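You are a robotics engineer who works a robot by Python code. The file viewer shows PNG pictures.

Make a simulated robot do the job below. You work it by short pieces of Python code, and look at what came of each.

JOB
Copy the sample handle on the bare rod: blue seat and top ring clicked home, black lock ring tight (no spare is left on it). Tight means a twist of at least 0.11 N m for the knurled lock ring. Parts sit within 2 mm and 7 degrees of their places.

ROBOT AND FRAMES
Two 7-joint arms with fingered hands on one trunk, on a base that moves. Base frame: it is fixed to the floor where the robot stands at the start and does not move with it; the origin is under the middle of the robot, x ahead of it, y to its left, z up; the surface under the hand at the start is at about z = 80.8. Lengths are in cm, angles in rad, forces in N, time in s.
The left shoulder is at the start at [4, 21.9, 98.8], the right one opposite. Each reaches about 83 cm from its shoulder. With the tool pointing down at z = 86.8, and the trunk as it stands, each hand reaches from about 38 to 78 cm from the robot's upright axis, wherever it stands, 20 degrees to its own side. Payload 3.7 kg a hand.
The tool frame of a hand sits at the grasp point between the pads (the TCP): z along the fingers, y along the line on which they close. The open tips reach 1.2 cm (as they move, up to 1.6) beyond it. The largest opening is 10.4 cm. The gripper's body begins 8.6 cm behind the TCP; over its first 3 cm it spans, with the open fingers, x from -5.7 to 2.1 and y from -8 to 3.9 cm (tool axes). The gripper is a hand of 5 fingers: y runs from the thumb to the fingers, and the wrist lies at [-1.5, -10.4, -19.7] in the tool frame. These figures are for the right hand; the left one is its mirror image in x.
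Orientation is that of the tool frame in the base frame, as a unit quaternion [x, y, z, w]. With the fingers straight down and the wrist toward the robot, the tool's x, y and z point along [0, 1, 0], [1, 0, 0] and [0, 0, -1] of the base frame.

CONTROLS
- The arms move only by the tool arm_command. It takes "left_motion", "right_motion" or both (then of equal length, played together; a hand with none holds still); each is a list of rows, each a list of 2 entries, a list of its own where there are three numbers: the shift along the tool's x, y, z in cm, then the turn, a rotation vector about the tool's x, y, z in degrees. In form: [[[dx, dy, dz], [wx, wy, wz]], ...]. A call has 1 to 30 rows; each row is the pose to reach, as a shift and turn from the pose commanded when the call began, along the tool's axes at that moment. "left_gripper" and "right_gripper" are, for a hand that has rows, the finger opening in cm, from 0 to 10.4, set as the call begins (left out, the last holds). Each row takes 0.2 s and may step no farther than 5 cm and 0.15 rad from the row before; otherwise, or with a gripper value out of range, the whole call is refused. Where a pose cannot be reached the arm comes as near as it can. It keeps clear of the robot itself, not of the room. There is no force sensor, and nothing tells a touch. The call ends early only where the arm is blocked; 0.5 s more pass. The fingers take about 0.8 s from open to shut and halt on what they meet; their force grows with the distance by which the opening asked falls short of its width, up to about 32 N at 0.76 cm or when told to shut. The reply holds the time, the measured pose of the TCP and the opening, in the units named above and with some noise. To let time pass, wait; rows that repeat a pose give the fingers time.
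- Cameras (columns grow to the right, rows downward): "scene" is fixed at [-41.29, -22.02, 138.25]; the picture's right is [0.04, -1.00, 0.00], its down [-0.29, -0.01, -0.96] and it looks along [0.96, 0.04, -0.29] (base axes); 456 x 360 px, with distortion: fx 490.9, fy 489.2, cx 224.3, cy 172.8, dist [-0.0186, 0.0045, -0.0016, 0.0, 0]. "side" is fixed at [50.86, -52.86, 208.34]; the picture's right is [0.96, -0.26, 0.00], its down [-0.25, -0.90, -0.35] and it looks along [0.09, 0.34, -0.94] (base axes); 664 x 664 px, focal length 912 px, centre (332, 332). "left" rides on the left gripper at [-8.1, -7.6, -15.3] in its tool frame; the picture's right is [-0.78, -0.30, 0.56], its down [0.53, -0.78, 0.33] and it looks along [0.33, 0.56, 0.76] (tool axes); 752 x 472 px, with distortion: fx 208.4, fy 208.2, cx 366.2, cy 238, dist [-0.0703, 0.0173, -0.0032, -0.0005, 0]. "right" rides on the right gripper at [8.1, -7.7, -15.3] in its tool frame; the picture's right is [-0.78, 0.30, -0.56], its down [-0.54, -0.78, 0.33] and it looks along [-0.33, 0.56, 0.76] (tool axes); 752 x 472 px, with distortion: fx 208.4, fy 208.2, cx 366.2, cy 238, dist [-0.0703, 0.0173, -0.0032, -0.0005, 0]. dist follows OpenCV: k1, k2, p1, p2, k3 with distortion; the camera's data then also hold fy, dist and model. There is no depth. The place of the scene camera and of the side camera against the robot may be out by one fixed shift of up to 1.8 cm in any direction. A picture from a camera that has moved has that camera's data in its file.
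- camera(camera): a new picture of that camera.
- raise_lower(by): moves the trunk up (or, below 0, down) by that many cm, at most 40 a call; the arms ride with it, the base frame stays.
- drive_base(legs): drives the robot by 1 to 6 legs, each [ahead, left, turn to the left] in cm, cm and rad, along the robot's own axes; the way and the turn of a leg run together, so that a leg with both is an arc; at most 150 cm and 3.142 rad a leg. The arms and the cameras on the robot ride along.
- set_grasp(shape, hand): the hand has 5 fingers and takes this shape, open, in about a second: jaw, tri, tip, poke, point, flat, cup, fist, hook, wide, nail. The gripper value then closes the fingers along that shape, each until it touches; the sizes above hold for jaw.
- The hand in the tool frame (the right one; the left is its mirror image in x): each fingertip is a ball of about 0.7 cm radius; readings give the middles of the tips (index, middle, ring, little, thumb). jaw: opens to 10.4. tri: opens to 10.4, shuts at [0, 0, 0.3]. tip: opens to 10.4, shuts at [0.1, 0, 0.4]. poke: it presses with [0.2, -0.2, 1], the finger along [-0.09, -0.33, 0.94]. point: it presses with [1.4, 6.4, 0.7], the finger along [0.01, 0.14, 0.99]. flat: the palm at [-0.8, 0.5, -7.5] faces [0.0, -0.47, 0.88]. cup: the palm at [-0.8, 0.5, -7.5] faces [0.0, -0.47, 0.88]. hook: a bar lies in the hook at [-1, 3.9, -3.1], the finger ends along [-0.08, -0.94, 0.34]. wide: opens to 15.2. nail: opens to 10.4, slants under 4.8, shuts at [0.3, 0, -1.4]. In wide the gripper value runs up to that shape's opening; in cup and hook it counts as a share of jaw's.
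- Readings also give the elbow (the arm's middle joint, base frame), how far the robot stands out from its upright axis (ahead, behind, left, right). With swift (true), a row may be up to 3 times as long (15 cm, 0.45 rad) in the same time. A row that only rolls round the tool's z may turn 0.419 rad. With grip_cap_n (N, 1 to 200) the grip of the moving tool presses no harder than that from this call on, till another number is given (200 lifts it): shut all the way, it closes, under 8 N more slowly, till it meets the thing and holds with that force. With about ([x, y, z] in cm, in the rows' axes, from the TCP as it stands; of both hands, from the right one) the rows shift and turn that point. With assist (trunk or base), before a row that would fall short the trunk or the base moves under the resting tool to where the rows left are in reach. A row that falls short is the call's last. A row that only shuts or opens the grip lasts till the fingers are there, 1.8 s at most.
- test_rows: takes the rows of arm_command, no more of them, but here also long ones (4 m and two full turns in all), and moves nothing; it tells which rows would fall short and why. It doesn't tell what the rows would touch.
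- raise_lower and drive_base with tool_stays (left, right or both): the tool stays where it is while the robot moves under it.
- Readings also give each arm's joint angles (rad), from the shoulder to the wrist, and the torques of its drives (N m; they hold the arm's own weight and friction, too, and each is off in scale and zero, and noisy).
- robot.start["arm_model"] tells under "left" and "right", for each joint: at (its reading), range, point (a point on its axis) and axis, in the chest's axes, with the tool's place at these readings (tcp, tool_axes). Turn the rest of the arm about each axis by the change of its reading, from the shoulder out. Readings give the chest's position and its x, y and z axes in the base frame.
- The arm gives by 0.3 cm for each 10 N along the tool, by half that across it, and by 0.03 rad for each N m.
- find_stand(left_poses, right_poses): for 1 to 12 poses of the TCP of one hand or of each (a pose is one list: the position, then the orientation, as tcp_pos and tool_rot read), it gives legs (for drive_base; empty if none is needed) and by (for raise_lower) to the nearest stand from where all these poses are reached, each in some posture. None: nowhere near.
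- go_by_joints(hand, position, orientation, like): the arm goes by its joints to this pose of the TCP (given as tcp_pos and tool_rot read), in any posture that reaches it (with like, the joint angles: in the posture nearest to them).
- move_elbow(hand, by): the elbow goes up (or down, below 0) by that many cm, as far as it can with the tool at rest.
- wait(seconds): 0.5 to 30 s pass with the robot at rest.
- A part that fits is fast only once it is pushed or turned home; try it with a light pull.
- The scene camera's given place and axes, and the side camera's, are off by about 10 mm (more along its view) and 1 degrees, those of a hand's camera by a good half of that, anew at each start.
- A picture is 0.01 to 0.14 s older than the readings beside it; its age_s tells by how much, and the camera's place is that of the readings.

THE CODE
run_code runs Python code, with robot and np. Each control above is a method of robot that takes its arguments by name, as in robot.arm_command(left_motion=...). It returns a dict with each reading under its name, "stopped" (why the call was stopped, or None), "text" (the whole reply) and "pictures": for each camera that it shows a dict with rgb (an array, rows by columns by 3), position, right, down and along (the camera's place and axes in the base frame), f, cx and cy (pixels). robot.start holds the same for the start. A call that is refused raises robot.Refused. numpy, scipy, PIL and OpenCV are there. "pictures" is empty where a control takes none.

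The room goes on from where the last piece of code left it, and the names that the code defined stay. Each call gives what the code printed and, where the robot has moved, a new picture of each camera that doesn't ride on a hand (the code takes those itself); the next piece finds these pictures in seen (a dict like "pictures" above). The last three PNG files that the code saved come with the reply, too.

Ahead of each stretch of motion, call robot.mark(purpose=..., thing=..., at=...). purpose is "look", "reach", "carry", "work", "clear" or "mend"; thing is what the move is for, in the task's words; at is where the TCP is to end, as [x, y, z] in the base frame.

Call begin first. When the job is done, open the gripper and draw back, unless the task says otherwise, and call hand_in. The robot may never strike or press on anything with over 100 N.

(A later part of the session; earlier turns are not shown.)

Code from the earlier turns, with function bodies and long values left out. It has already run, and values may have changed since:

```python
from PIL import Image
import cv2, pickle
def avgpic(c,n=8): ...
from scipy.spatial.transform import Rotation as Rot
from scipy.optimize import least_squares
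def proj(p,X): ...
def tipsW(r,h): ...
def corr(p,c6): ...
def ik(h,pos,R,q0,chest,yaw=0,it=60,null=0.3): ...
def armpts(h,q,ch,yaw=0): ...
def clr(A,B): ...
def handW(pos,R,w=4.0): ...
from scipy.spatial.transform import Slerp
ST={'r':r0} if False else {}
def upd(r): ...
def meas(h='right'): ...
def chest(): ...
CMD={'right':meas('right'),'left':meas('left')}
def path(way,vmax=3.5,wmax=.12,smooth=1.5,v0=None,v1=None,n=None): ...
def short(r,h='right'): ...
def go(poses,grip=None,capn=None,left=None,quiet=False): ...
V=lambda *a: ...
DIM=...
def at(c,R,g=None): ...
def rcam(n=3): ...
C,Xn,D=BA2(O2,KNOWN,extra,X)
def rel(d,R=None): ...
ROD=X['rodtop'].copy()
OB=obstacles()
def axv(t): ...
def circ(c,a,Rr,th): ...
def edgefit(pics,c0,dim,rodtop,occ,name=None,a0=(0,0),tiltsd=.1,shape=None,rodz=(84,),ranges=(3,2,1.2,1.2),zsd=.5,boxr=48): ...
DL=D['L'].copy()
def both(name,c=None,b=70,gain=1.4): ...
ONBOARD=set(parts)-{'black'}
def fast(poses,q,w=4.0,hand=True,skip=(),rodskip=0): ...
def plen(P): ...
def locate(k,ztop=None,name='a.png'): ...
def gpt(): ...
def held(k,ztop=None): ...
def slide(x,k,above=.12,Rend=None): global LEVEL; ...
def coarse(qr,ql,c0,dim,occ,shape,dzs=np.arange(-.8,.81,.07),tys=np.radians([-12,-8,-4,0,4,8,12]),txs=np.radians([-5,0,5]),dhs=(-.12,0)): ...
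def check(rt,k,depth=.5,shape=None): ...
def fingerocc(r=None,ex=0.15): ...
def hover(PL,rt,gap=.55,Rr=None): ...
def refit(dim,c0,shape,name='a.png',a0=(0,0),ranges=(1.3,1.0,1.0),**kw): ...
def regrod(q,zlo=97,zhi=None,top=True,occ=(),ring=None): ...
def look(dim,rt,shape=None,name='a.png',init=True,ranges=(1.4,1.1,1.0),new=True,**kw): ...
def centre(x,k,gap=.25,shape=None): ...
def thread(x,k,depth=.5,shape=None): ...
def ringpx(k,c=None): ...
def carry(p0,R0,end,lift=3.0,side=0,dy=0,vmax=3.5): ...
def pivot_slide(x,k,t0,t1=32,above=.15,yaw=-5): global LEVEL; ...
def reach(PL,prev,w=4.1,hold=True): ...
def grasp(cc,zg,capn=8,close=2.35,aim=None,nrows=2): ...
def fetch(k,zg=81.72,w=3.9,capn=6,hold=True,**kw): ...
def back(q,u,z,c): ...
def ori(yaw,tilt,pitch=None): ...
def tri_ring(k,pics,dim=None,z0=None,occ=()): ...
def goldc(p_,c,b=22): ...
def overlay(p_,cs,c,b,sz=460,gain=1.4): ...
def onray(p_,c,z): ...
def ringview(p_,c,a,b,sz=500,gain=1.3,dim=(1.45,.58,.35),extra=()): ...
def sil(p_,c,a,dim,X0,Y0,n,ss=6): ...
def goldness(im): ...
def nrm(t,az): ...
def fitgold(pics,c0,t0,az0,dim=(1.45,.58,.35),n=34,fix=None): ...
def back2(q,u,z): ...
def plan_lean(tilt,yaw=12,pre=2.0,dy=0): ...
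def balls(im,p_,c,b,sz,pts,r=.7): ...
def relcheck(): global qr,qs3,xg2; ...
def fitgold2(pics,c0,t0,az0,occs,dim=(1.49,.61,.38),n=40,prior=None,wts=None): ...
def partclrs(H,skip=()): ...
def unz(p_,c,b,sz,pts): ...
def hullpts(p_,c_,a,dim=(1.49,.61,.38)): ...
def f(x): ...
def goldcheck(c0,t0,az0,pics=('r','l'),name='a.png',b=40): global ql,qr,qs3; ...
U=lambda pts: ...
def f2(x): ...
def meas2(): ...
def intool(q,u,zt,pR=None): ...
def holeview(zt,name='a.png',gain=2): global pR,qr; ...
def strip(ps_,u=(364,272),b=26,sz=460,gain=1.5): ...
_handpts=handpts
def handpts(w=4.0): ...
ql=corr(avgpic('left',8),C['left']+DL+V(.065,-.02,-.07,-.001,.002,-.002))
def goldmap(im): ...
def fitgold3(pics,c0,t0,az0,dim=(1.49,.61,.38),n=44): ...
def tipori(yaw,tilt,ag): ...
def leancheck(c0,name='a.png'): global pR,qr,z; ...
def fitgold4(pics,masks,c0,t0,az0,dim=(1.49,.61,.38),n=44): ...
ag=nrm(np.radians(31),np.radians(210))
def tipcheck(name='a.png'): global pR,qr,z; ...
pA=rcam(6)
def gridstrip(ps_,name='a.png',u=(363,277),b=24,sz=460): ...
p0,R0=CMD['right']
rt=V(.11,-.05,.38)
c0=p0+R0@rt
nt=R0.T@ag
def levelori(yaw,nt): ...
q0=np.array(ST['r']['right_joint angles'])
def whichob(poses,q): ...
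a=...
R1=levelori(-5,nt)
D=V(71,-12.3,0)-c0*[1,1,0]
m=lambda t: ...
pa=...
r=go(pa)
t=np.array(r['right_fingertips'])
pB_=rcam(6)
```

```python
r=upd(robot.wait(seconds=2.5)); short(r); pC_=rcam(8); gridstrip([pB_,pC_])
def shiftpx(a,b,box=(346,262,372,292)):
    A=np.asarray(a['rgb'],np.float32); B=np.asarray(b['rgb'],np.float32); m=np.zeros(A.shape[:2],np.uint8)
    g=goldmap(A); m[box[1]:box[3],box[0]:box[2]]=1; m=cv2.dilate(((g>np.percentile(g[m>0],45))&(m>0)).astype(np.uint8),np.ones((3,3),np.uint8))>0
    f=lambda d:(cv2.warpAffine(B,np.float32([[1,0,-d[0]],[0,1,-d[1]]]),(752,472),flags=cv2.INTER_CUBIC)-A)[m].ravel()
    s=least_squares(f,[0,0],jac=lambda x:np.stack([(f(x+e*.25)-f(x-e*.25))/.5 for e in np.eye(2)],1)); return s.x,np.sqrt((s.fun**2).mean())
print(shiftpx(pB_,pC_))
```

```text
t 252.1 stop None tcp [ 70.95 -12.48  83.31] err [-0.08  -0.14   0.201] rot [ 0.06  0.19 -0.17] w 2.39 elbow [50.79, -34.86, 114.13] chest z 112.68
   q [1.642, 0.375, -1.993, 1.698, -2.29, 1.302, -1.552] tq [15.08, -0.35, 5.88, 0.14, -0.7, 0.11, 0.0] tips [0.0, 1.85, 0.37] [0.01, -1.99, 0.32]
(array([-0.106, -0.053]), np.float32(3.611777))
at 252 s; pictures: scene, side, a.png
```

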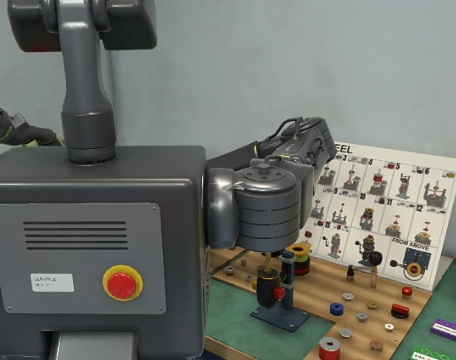

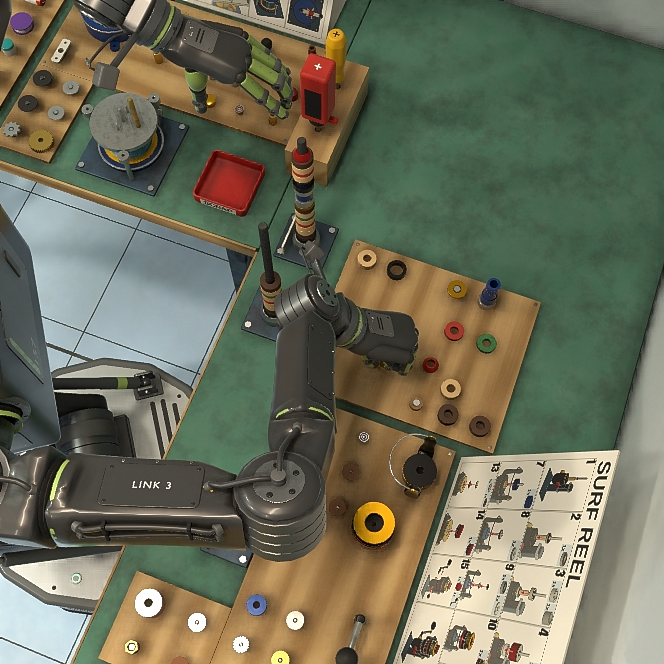

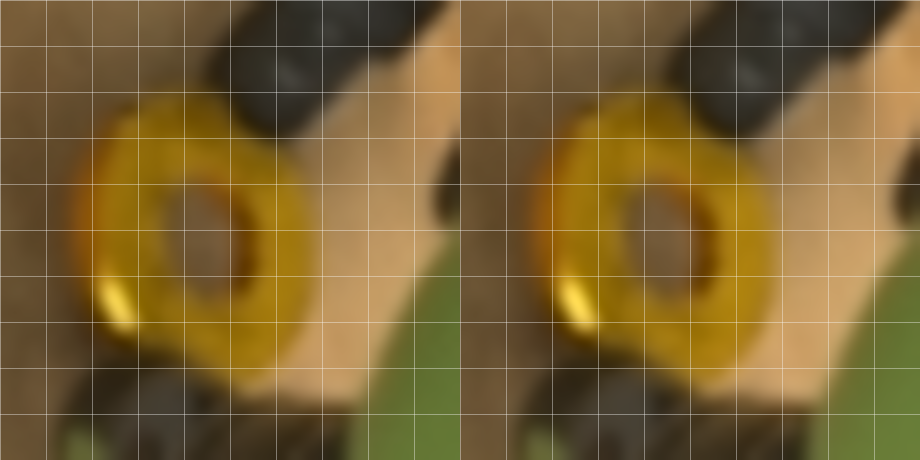

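```python
pl_=robot.camera(camera='left')['pictures']['left']; LP,LR=meas('left'); Hl=_handpts(8.0); Hl[:,0]*=-1; LH=np.c_[Hl[:,:3]@LR.T+LP,Hl[:,3]]; print(pl_['position'])
z=fitgold4([pC_],[[(355,299,11),(368,260,7)]],meas2()[0]+meas2()[1]@rt,.05,1.); pR=meas2(); print(np.degrees(z[3:5]),pR[1].T@nrm(*z[3:5]),pR[1].T@(onray(pC_,z[:3],(pR[0]+pR[1]@rt)[2])-pR[0]))
rt=V(.16,-.05,.38); cur=CMD['right']; q0=np.array(ST['r']['right_joint angles'])
for yaw in (-5,5,15):
    Re=levelori(yaw,nt); pe=V(ROD[0],ROD[1],ROD[2]+.85)-Re@rt-V(-.15,-.05,.17); m=lambda t:Slerp([0,1],Rot.from_matrix([cur[1],Re]))(t).as_matrix()
    pc=path([cur,(V(70,-12.5,92),m(.2)),(V(67.5,-11,105),m(.6)),(V(63.5,-6.5,111.6),m(.9)),(pe+[1.3,-1.3,1.4],Re),(pe,Re)],vmax=2.4,smooth=1.3,v0=.4,v1=.3)
    q1,b=fast(pc,q0,2.4,skip=('gold2',)); print(yaw,len(pc),b,whichob(pc,q0),'left hand %.1f'%min(clr(handW(p,R,2.4),LH) for p,R in pc),'arm-left %.1f'%clr(armpts('right',q1,chest()),LH),'sample %.1f'%min(clr(handW(p,R,2.4),OB['sample']) for p,R in pc))
```

```text
[ 44.48  17.03 118.51]
[ 6.113 68.944] [-0.084  0.067 -0.994] [ 0.133 -0.04   0.376]
-5 19 {'arm': 4.7, 'rod': 2.1, 'hand': 7.2, 'part': 2.9, 'mg': 0.25, 'q6': 1.3, 'er': 0.0, 'ez': 130.6} {'rod': 3.4} left hand 4.8 arm-left 10.0 sample 7.2
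5 19 {'arm': 4.7, 'rod': 1.4, 'hand': 7.2, 'part': 2.9, 'mg': 0.36, 'q6': 1.3, 'er': 0.0, 'ez': 130.7} {'rod': 3.5} left hand 5.0 arm-left 11.5 sample 7.2
15 19 {'arm': 4.8, 'rod': 0.9, 'hand': 7.3, 'part': 2.9, 'mg': 0.47, 'q6': 1.3, 'er': 0.0, 'ez': 130.6} {'rod': 3.5} left hand 6.1 arm-left 13.2 sample 7.3
at 252 s; pictures: none, as the robot has not moved
```

```python
nt2=V(-.145,.05,-.988); nt2/=np.linalg.norm(nt2); Re=levelori(-7,nt2); rt=V(.14,-.04,.38); pe=V(ROD[0],ROD[1],ROD[2]+.8)-Re@rt-V(-.15,-.05,.17); m=lambda t:Slerp([0,1],Rot.from_matrix([cur[1],Re]))(t).as_matrix()
pc=path([cur,(V(70,-12.5,92),m(.2)),(V(67.8,-11.3,105),m(.6)),(V(63.8,-6.8,111.8),m(.9)),(pe+[1.3,-1.3,1.4],Re),(pe,Re)],vmax=2.4,smooth=1.3,v0=.4,v1=.3)
q1,b=fast(pc,q0,2.4,skip=('gold2',)); print(b); assert b['rod']>1.8 and b['arm']>3
ONBOARD.discard('gold2'); r=go(pc); both('b.png',b=30); pD_=corr(ST['pics'][0],C['right']); gridstrip([pC_,pD_])
```

```text
{'arm': 4.7, 'rod': 2.2, 'hand': 7.2, 'part': 2.91, 'mg': 0.25, 'q6': 1.3, 'er': 0.0, 'ez': 130.5}
t 256.2 stop None tcp [ 56.87  -0.41 109.92] err [-0.162 -0.195  0.004] rot [-0.16  0.34  0.1 ] w 2.38 elbow [46.57, -27.14, 130.85] chest z 112.6
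   q [2.183, 0.131, -1.599, 1.829, -1.623, 1.744, -1.438] tq [11.27, 2.14, 5.1, -2.14, -0.62, 0.12, 0.0] tips [0.0, 1.85, 0.37] [0.01, -1.99, 0.32]
at 256 s; pictures: scene, side, b.png, a.png
```

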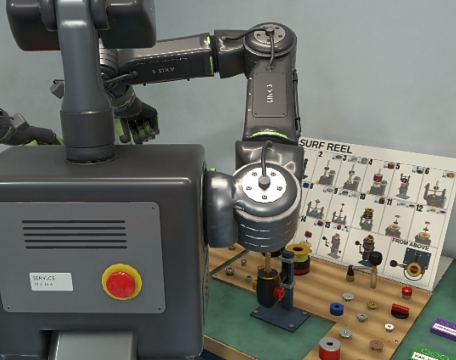

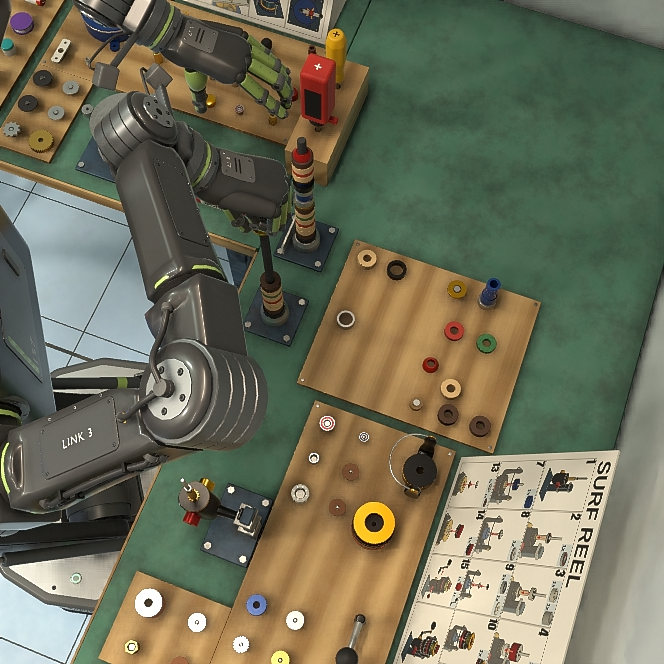

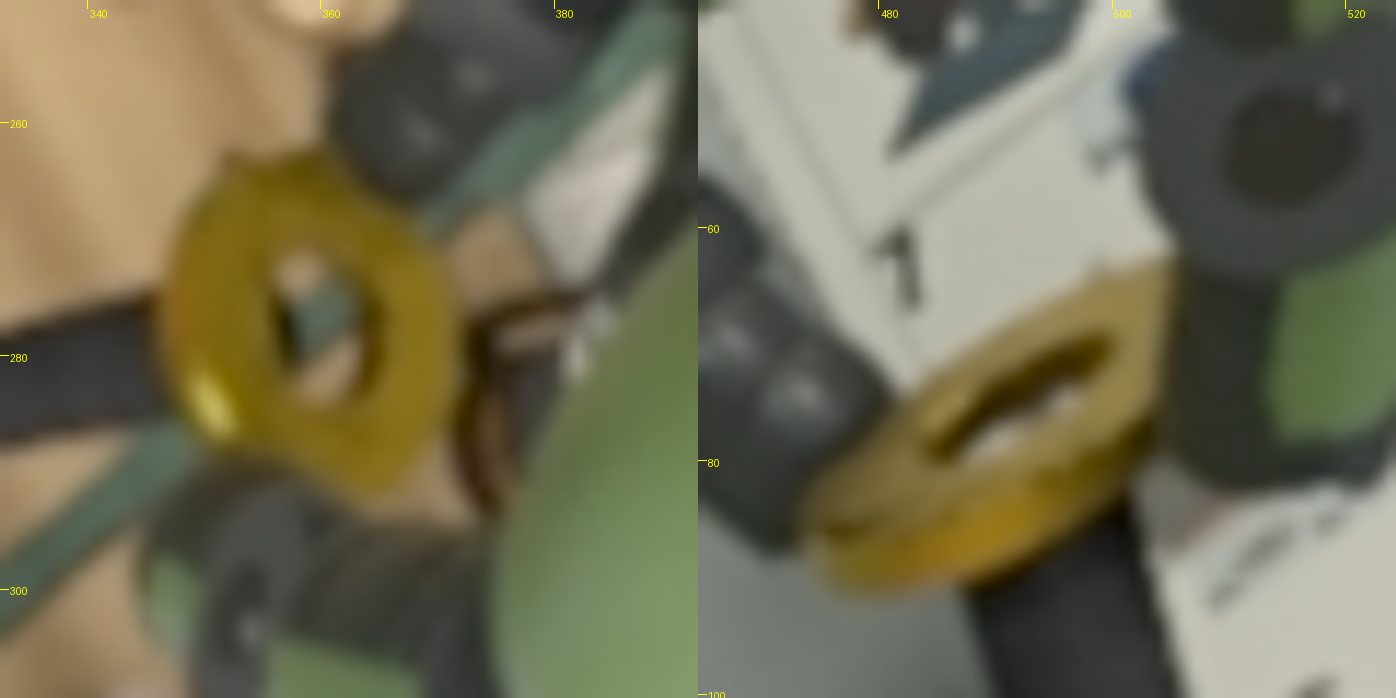

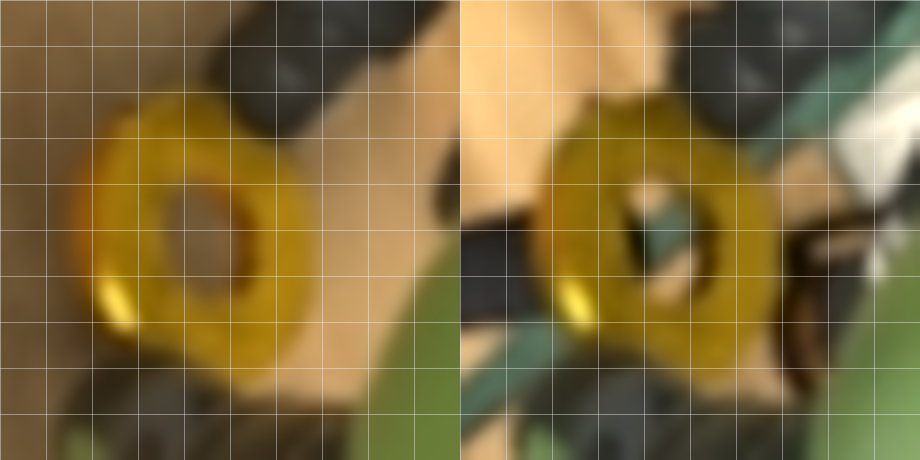

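```python
DIM['gold']=(1.47,.63,.42)
def look2(dim,rt,shape=None,name='a.png',a0=(0,0),new=True,tiltsd=.06):
    # start from the camera's own frame, fit the left picture first, then let the right camera float
    if new: ST['pics']=(avgpic('right',4),avgpic('left',4))
    pr,pl=ST['pics']; qr,ql=corr(pr,C['right']),corr(pl,C['left']+DL+V(.065,-.02,-.07,-.001,.002,-.002)); p,R=meas2(); c0=p+R@rt
    ql,xr=regrod(ql,occ=fingerocc(ex=.1),ring=(c0,dim))
    best=None; v=ql['position']-ROD; v[2]=0; v/=np.linalg.norm(v); wv=np.cross([0,0,1.],v)
    for s in (-.24,-.16,-.08,0,.08,.16,.24):
        qv=dict(qr); qv['position']=c0+s*wv+[0,0,20]
        b=coarse(qv,ql,c0+s*wv,dim,fingerocc(ex=.08),shape,dzs=np.arange(-.35,.36,.07),tys=a0[1]+np.radians([-6,-3,0,3,6]),txs=a0[0]+np.radians([-4,0,4]),dhs=(0,))
        if best is None or b[0]-2*s*s>best[0]: best=(b[0]-2*s*s,s,b)
    sc,s,(_,c1,a1,dm_)=best; q2=dict(qr); q2['position']=qr['position']+(c1-c0)
    x,sd=edgefit([q2,ql],c1,dim,ROD,fingerocc(ex=.08),name,a0=np.array(a1),shape=shape,boxr=40,ranges=(1.6,1.2,1.0),tiltsd=tiltsd)
    print('ring off',np.round(x[:2]-ROD[:2],3),'gap %.2f'%(x[2]-dim[2]-ROD[2]),'tilt',np.round(np.degrees(x[3:5]),1),'shift',np.round(c1-c0,2),'sc %.2f'%sc,'cam',np.round(x[5:8],2),np.round(x[14:17],2),'dims',np.round(x[11:14],2),np.round(x[20:23],2),'kin',np.round(c0[:2]-ROD[:2],2))
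    return x
rtg=V(.11,-.03,.18); x=look2(DIM['gold'],rtg,dict(lead=.1,bev=.07),new=False)
```

```text
ring off [ 0.135 -0.404] gap 0.06 tilt [ 1.5 -2.4] shift [-0.13 -0.1  -0.07] sc 4.25 cam [ 0.15 -0.03  0.01] [ 0.01  0.03 -0.01] dims [ 0. -0. -0.] [-0.   -0.05  0.02] kin [0.06 0.06]
at 256 s; pictures: a.png
```

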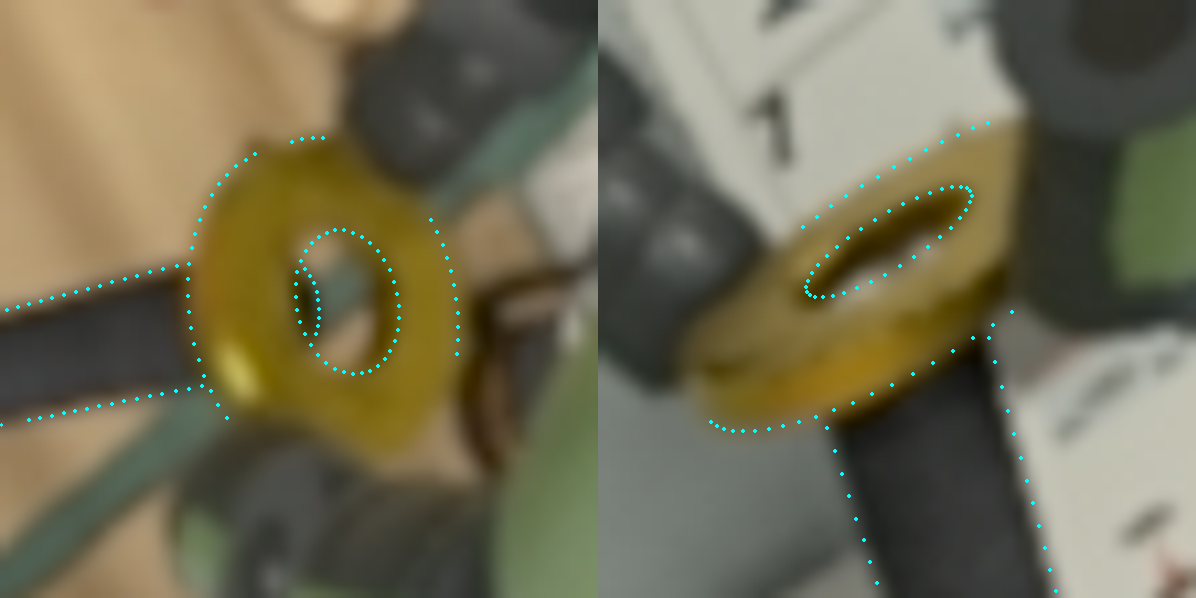

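```python
pr,pl=ST['pics']; qlN=corr(pl,C['left']+DL+V(.065,-.02,-.07,-.001,.002,-.002))
print(ql['position'],qlN['position'])
def imshift(a,b,box):
    A=np.asarray(a['rgb'],np.float32).mean(2); B=np.asarray(b['rgb'],np.float32).mean(2); sl=np.s_[box[1]:box[3],box[0]:box[2]]
    def f(d):
        W=cv2.warpAffine(B,np.float32([[1,0,-d[0]],[0,1,-d[1]]]),(752,472),flags=cv2.INTER_CUBIC)[sl].ravel(); M=np.c_[W,np.ones(W.size)]; return M@np.linalg.lstsq(M,A[sl].ravel(),rcond=None)[0]-A[sl].ravel()
    return least_squares(f,[0,0],jac=lambda x:np.stack([(f(x+e*.25)-f(x-e*.25))/.5 for e in np.eye(2)],1)).x
print('sample top shift',imshift(ql,qlN,(360,162,405,205)),'base shift',imshift(ql,qlN,(505,235,585,280)))
q_,xr=regrod(ql); th=np.linspace(0,6.28,40)
Image.fromarray(np.concatenate([overlay(q_,[(ROD,.5,(0,255,255)),(ROD-[0,0,.08],.56,(255,0,255))],ROD,16,600,1.5),overlay(regrod(qlN,occ=fingerocc(ex=.1),ring=(x[:3],DIM['gold']))[0],[(ROD,.5,(0,255,255)),(ROD-[0,0,.08],.56,(255,0,255))],ROD,16,600,1.5)],1)).save('a.png')
```

```text
[ 44.16   16.924 118.33 ] [ 44.14   16.954 118.33 ]
sample top shift [ 0.107 -0.076] base shift [-0.052 -0.057]
at 256 s; pictures: a.png
```

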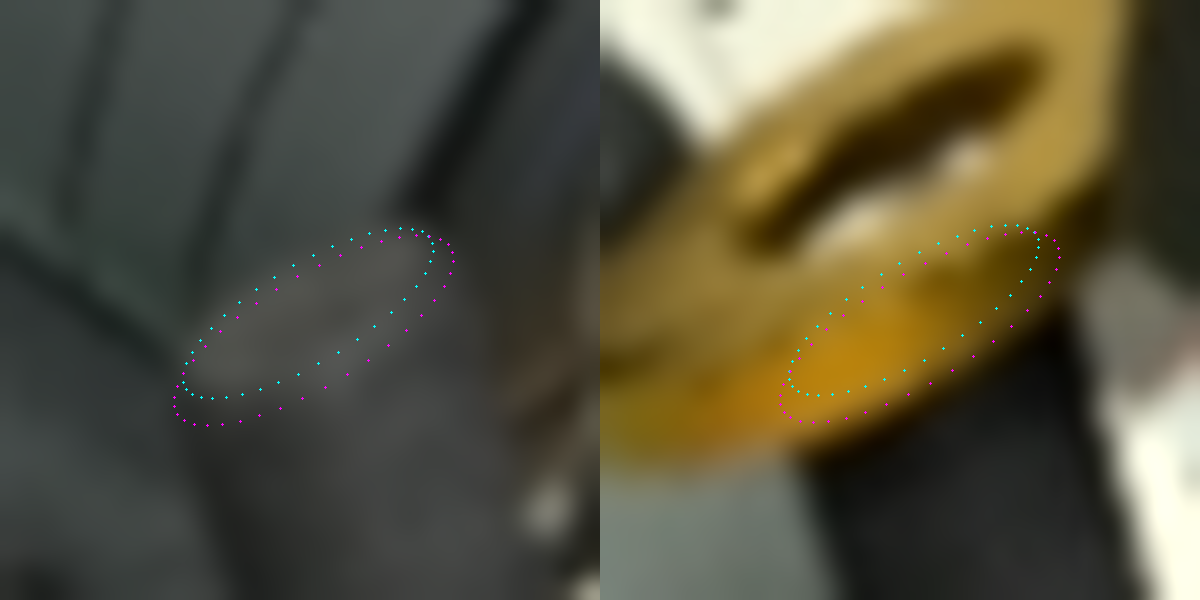

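```python
qlR=regrod(qlN,occ=fingerocc(ex=.1),ring=(x[:3],DIM['gold']))[0]; Tw=tipsW(ST['r'],'right')[[0,4]]; pR=meas2()
cF=x[:3]-[0,0,.21]; cK=meas()[0]+meas()[1]@V(.14,-.04,.38); print(cF-ROD,cK-ROD,pR[1].T@(cF-pR[0]))
a1=axv(x[3:5]); qrN=corr(pr,C['right'])
def rv(q_,c_,b):
    im=balls(ringview(q_,c_,a1,b,600,dim=DIM['gold'],extra=Tw),q_,c_,b,600,Tw); u0=np.round(proj(q_,c_)[0]).astype(int)-b
    for v in (proj(q_,circ(ROD,V(0,0,1.),.5,np.linspace(0,6.28,40)))-u0+.5)*600/(2*b): cv2.circle(im,(int(v[0]),int(v[1])),1,(0,255,0),-1)
    return im
Image.fromarray(np.concatenate([np.concatenate([rv(qlR,c_,30),rv(qrN,c_,26)],1) for c_ in (cF,cK)],0)).save('a.png')
```

```text
[ 0.135 -0.404  0.27 ] [-0.014 -0.147  0.634] [-0.26   0.082  0.743]
at 256 s; pictures: a.png
```

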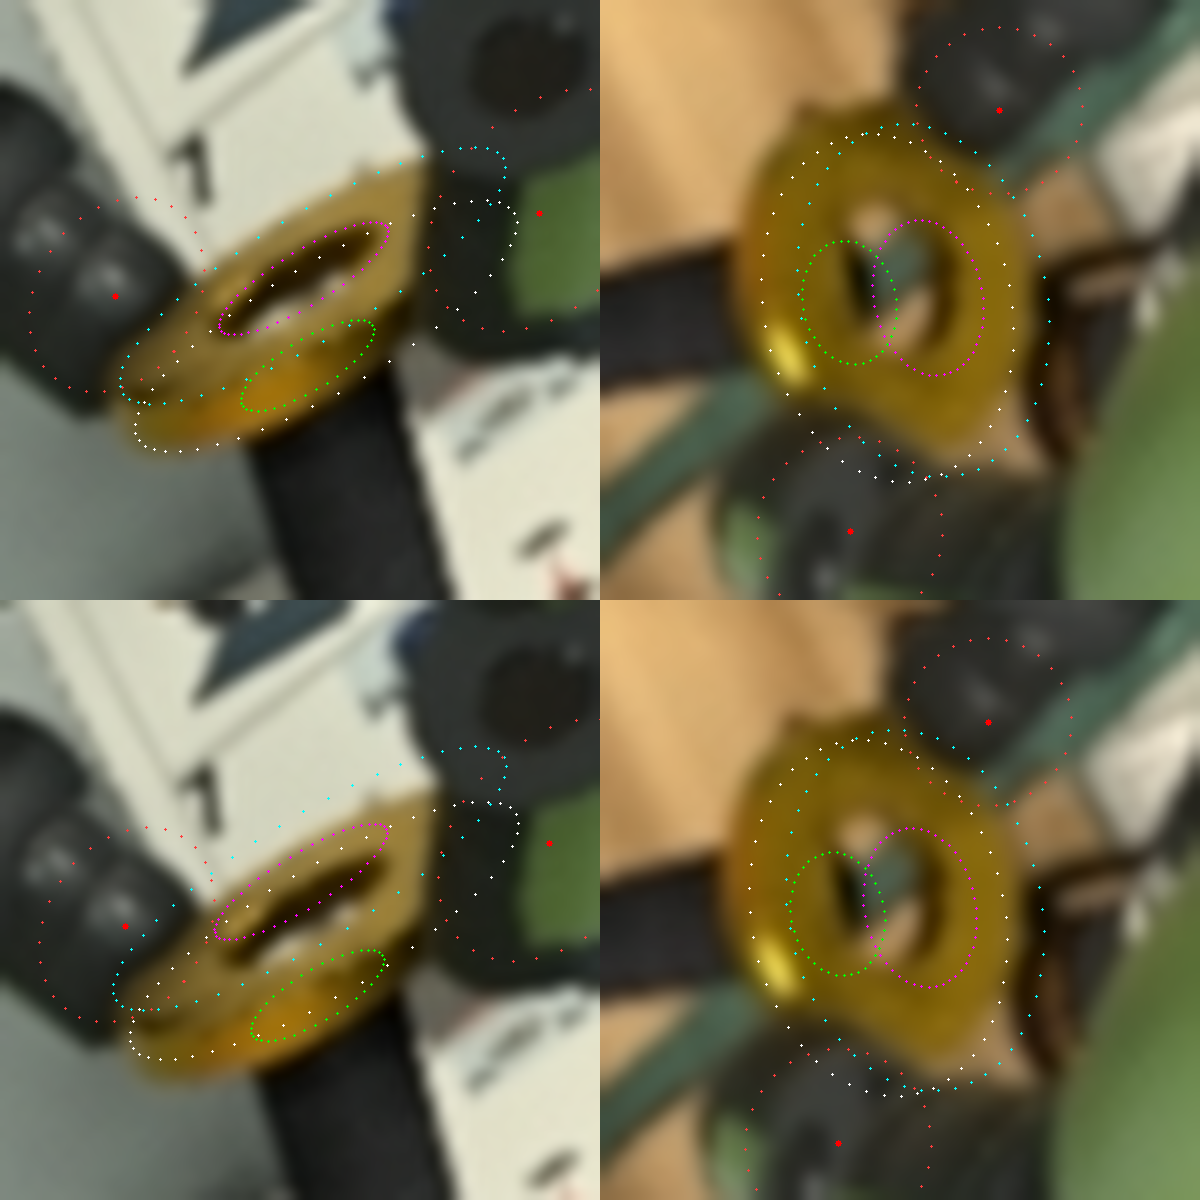

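```python
go([rel([-.08,.22,.17]),rel([-.13,.38,.12])],quiet=True)
x=look2(DIM['gold'],rtg,dict(lead=.1,bev=.07),a0=x[3:5])
```

```text
ring off [ 0.046 -0.064] gap 0.23 tilt [ 1.1 -2.3] shift [-0.13 -0.1  -0.28] sc 4.27 cam [ 0.08 -0.07  0.  ] [ 0.01  0.02 -0.01] dims [ 0.   -0.01 -0.01] [-0.   -0.03  0.02] kin [-0.02  0.35]
at 257 s; pictures: scene, side, a.png
```

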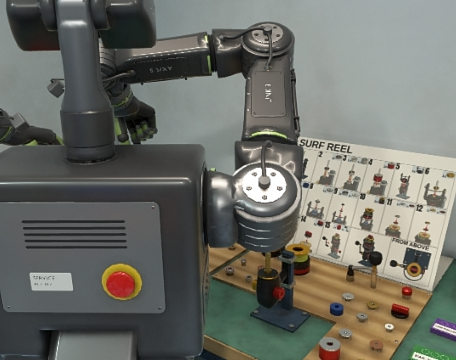

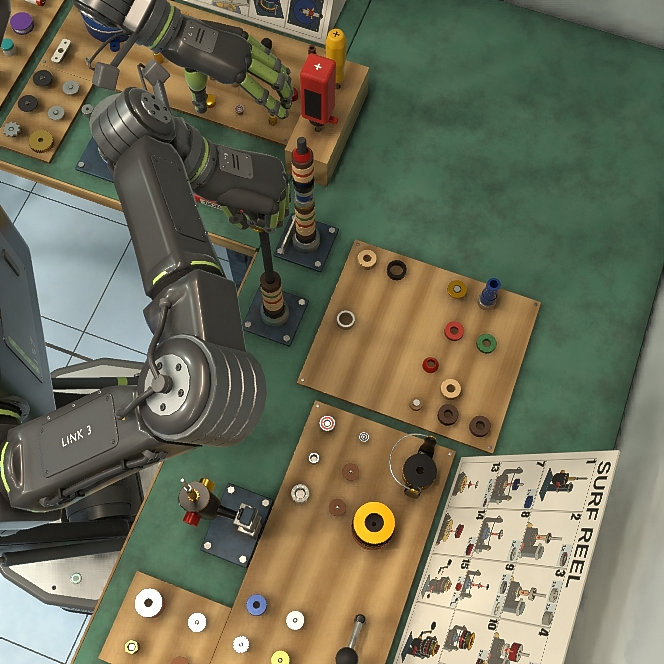

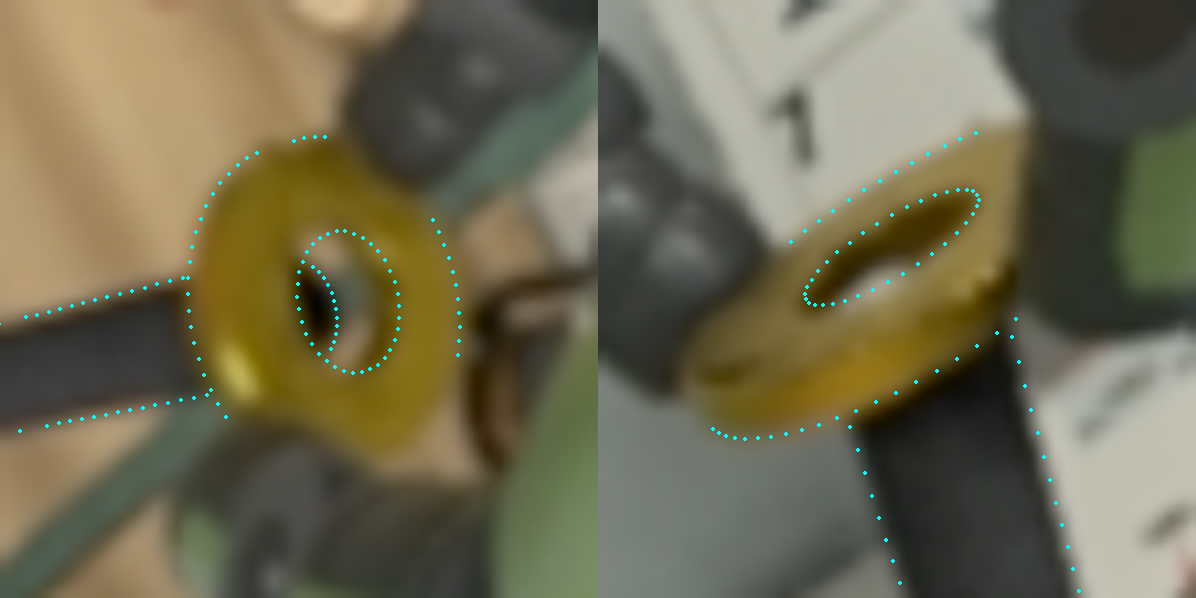

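```python
go([rel([-.08,.045,-z_]) for z_ in (.1,.25,.42,.6)],quiet=True)
both('b.png',b=30); pE_=corr(ST['pics'][0],C['right']); gridstrip([pD_,pE_])
```

```text
at 258 s; pictures: scene, side, b.png, a.png
```

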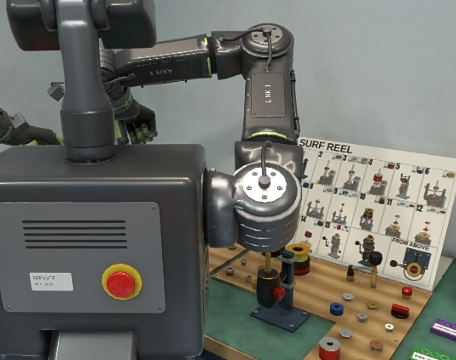

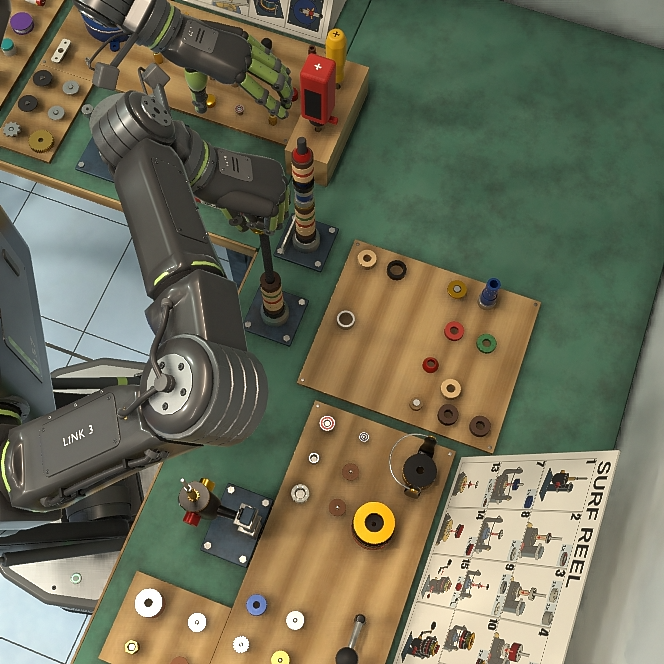

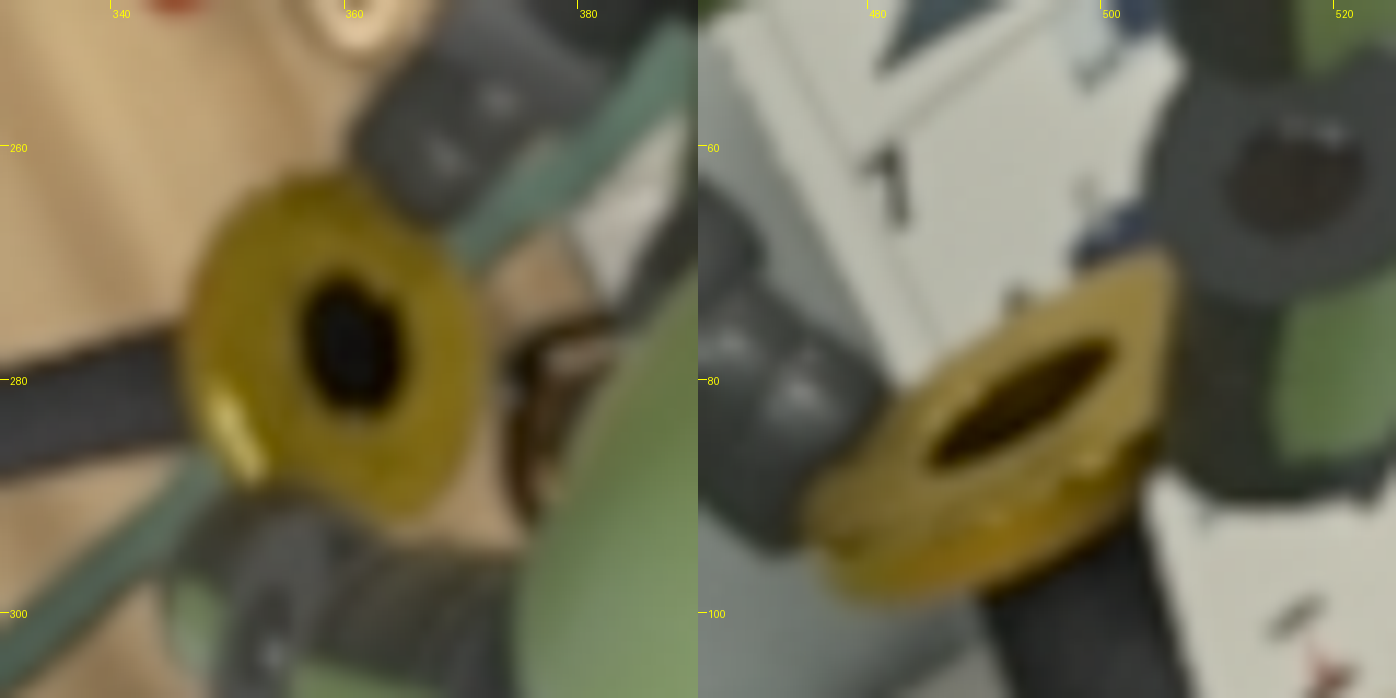

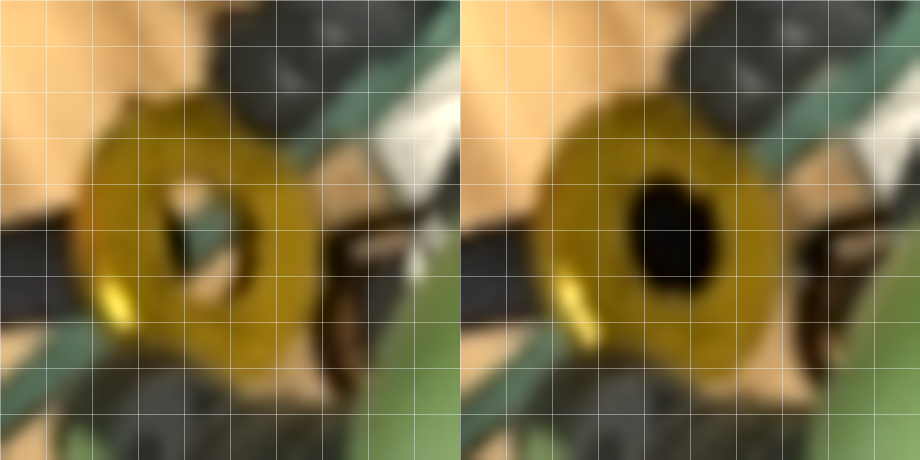

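```python
go([rel([0,0,-z_]) for z_ in (.15,.35,.6,.8)],quiet=True)
both('b.png',b=30)
```

```text
at 259 s; pictures: scene, side, b.png
```

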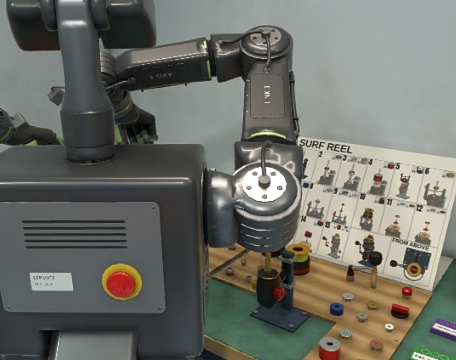

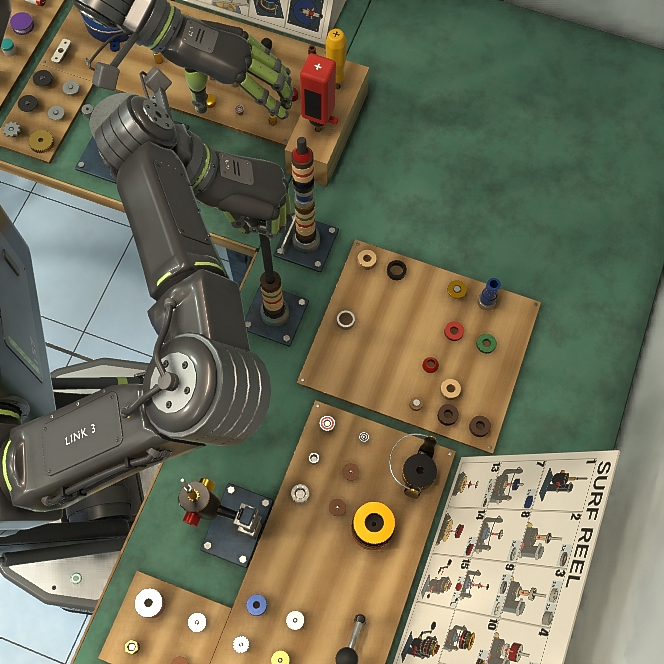

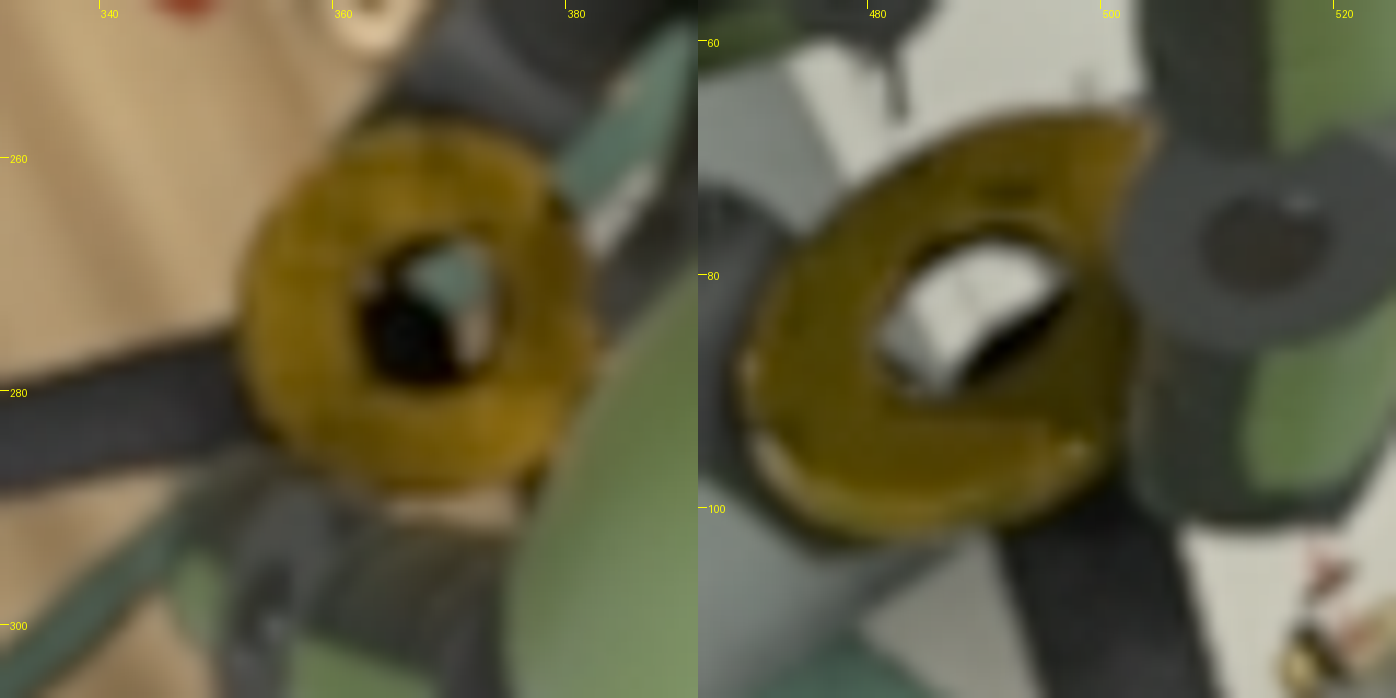

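```python
short(ST['r']); print(np.array(ST['r']['right_fingertips']))
pr,pl=avgpic('right',8),avgpic('left',8); ST['pics']=(pr,pl); qrN=corr(pr,C['right']); qlN=corr(pl,C['left']+DL+V(.065,-.02,-.07,-.001,.002,-.002))
qlR=regrod(qlN,zhi=107,top=False,occ=fingerocc(ex=.1))[0]
Tw=tipsW(ST['r'],'right')[[0,4]]; print(Tw-ROD,meas2()[0]-meas()[0])
def big(q_,c_,b,sz=700,gain=1.6):
    return overlay(q_,[(ROD,.5,(0,255,0)),(ROD-[0,0,1],.56,(0,255,0)),(ROD-[0,0,3],.56,(0,255,0)),(ROD-[0,0,6],.56,(0,255,0))],c_,b,sz,gain)
cV=ROD+[0,0,.2]
Image.fromarray(np.concatenate([big(qrN,cV,35),big(qlR,cV,35)],1)).save('a.png')
qs4=corr(avgpic('side',8),C['side']); qc=corr(avgpic('scene',8),C['scene'])
Image.fromarray(np.concatenate([big(qs4,cV,30),big(qc,cV,24)],1)).save('b.png')
```

```text
t 259.3 stop None tcp [ 56.77   0.1  108.84] err [-0.052 -0.11   0.204] rot [-0.24  0.27  0.27] w 1.97 elbow [47.13, -26.49, 130.72] chest z 112.6
   q [2.166, 0.113, -1.613, 1.84, -1.637, 1.733, -1.408] tq [11.92, 2.26, 4.75, -2.13, -0.7, 0.16, -0.02] tips [0.11, 1.49, 0.31] [-0.01, -1.67, 0.24]
[[ 0.11  1.49  0.31]
 [-0.94 -0.42 -4.9 ]
 [-2.45 -0.71 -5.6 ]
 [-3.61 -0.79 -6.27]
 [-0.01 -1.67  0.24]]
[[ 1.398  0.165 -0.303]
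 [-1.753  0.428 -0.36 ]] [-0.083  0.084 -0.105]
at 259 s; pictures: a.png, b.png
```

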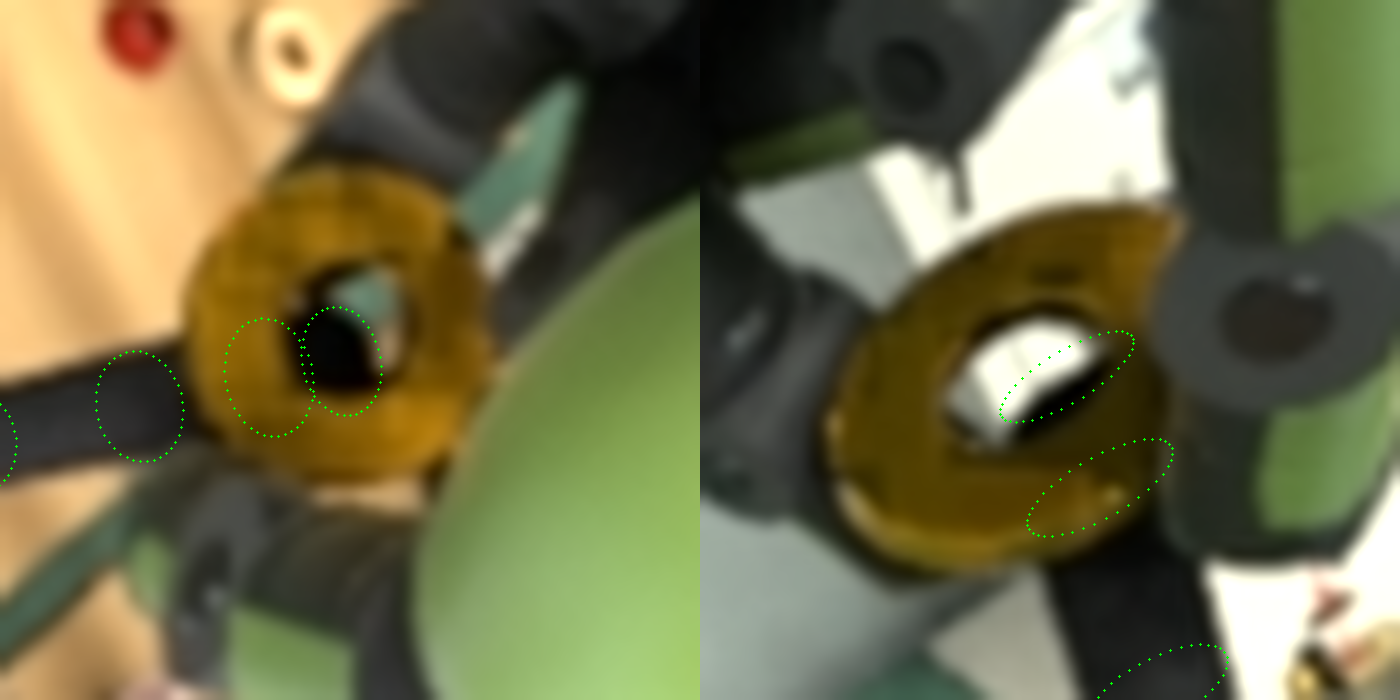

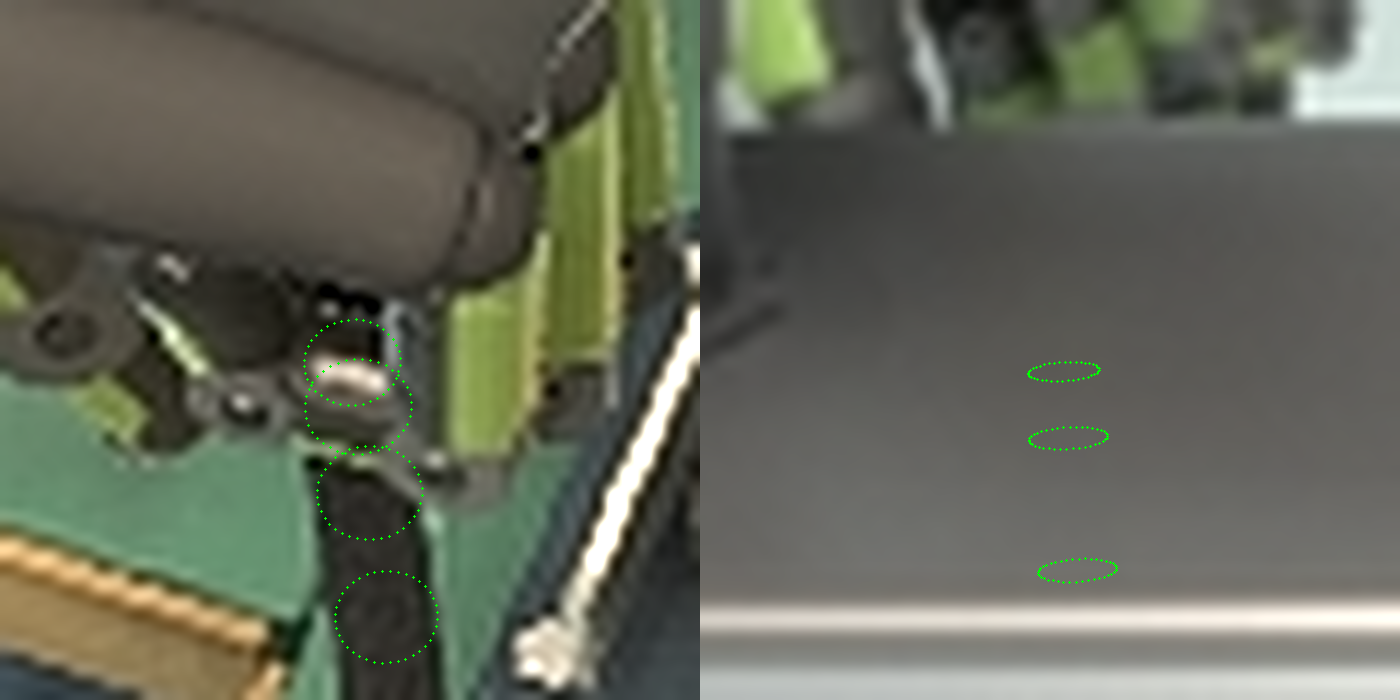

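```python
UR=lambda pts:unz(qrN,cV,35,700,pts); UL=lambda pts:unz(qlR,cV,35,700,[(a-700,b) for a,b in pts])
outR=UR([(186,320),(196,265),(228,215),(275,182),(340,166),(400,176),(445,208),(478,255),(490,300),(420,470),(370,484),(310,482),(250,450),(205,395)])
holeR=UR([(290,335),(300,290),(335,266),(375,262),(405,285),(412,330),(400,372),(355,392),(312,380)])
outL=UL([(828,430),(840,365),(875,310),(925,262),(990,224),(1060,206),(1130,205),(850,510),(895,557),(950,572),(1020,562),(1080,540)])
holeL=UL([(946,405),(962,358),(1000,320),(1050,302),(1095,312),(1112,350),(1060,410),(1000,448),(962,440)])
rodR=UR([(330,312),(355,325),(372,355),(378,378)]); rodRs=UR([(0,386),(90,358),(170,330),(0,492),(90,468),(185,440)])
rodL=UL([(1005,415),(1040,388),(1075,362),(1100,350)]); rodLs=UL([(1045,580),(1060,640),(1075,695),(1205,575),(1220,635),(1232,690)])
def pp(q_,P3,U_): 
    h=cv2.convexHull(proj(q_,P3).astype(np.float32)); return [cv2.pointPolygonTest(h,(float(u[0]),float(u[1])),True) for u in U_]
th=np.linspace(0,2*np.pi,90); Z=V(0,0,1.)
def f3(x):
    c=x[:3]; a=axv(x[3:5]); qa=corr(qrN,np.r_[x[5:8],0,0,0]); qb=corr(qlR,np.r_[x[8:11],0,0,0]); Ro=1.47; h=.4
    body=np.r_[circ(c+a*h/2,a,Ro-.07,th),circ(c+a*h/4,a,Ro,th),circ(c-a*h/4,a,Ro,th),circ(c-a*h/2,a,Ro-.07,th)]; hole=circ(c+a*.15,a,.63,th)
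    rod=np.r_[circ(ROD,Z,.5,th),circ(ROD-[0,0,.07],Z,.56,th),circ(ROD-[0,0,12],Z,.56,th)]
    r=pp(qa,body,outR)+pp(qa,hole,holeR)+pp(qb,body,outL)+pp(qb,hole,holeL)+pp(qa,rod,np.r_[rodR,rodRs])+pp(qb,rod,np.r_[rodL,rodLs])
    return np.r_[np.array(r)/.4,x[5:8]/.15,x[8:11]/.06]
s=least_squares(f3,np.r_[ROD+[.2,0,.4],-.2,.3,np.zeros(6)],jac=lambda x:np.stack([(f3(x+e*.01)-f3(x-e*.01))/.02 for e in np.eye(11)],1),loss='soft_l1'); y=s.x
aS=axv(y[3:5]); cS=y[:3].copy(); print(cS-ROD,aS,np.degrees(np.arccos(aS[2])),np.degrees(np.arctan2(aS[1],aS[0])),y[5:],np.sqrt((s.fun**2).mean()),np.sqrt(np.diag(np.linalg.inv(s.jac.T@s.jac)))[:5])
qa=corr(qrN,np.r_[y[5:8],0,0,0]); qb=corr(qlR,np.r_[y[8:11],0,0,0]); a1=aS
Image.fromarray(np.concatenate([rv(qb,cS,32),rv(qa,cS,28)],1)).save('a.png')
e=circ(ROD,Z,.52,th)-cS; hh=e@aS; rr=np.linalg.norm(e-np.outer(hh,aS),axis=1)
for i in range(0,90,6): print(np.round(e[i]+cS-ROD,2),'below mid %.2f radius %.2f'%(hh[i],rr[i]))
p,R=meas(); print('ring in tool',R.T@(cS-p),R.T@aS)
```

```text
[0.274 0.132 0.211] [-0.433  0.3    0.85 ] 31.7828805944838 145.3007115788137 [ 0.072 -0.041 -0.217 -0.029 -0.127  0.002] 1.1299256738234422 [0.052 0.07  0.053 0.047 0.027]
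[0.52 0.   0.  ] below mid -0.33 radius 0.13
[0.47 0.21 0.  ] below mid -0.24 radius 0.18
[0.34 0.39 0.  ] below mid -0.13 radius 0.31
[0.15 0.5  0.  ] below mid -0.02 radius 0.44
[-0.06  0.52  0.  ] below mid 0.08 radius 0.55
[-0.27  0.44  0.  ] below mid 0.15 radius 0.65
[-0.43  0.29  0.  ] below mid 0.17 radius 0.73
[-0.51  0.09  0.  ] below mid 0.15 radius 0.80
[-0.5  -0.13  0.  ] below mid 0.08 radius 0.84
[-0.41 -0.32  0.  ] below mid -0.02 radius 0.85
[-0.24 -0.46  0.  ] below mid -0.14 radius 0.80
[-0.03 -0.52  0.  ] below mid -0.24 radius 0.71
[ 0.19 -0.48  0.  ] below mid -0.33 radius 0.57
[ 0.37 -0.36  0.  ] below mid -0.37 radius 0.40
[ 0.49 -0.18  0.  ] below mid -0.37 radius 0.23
ring in tool [-0.138  0.403 -0.223] [ 0.114 -0.426 -0.898]
at 259 s; pictures: a.png
```

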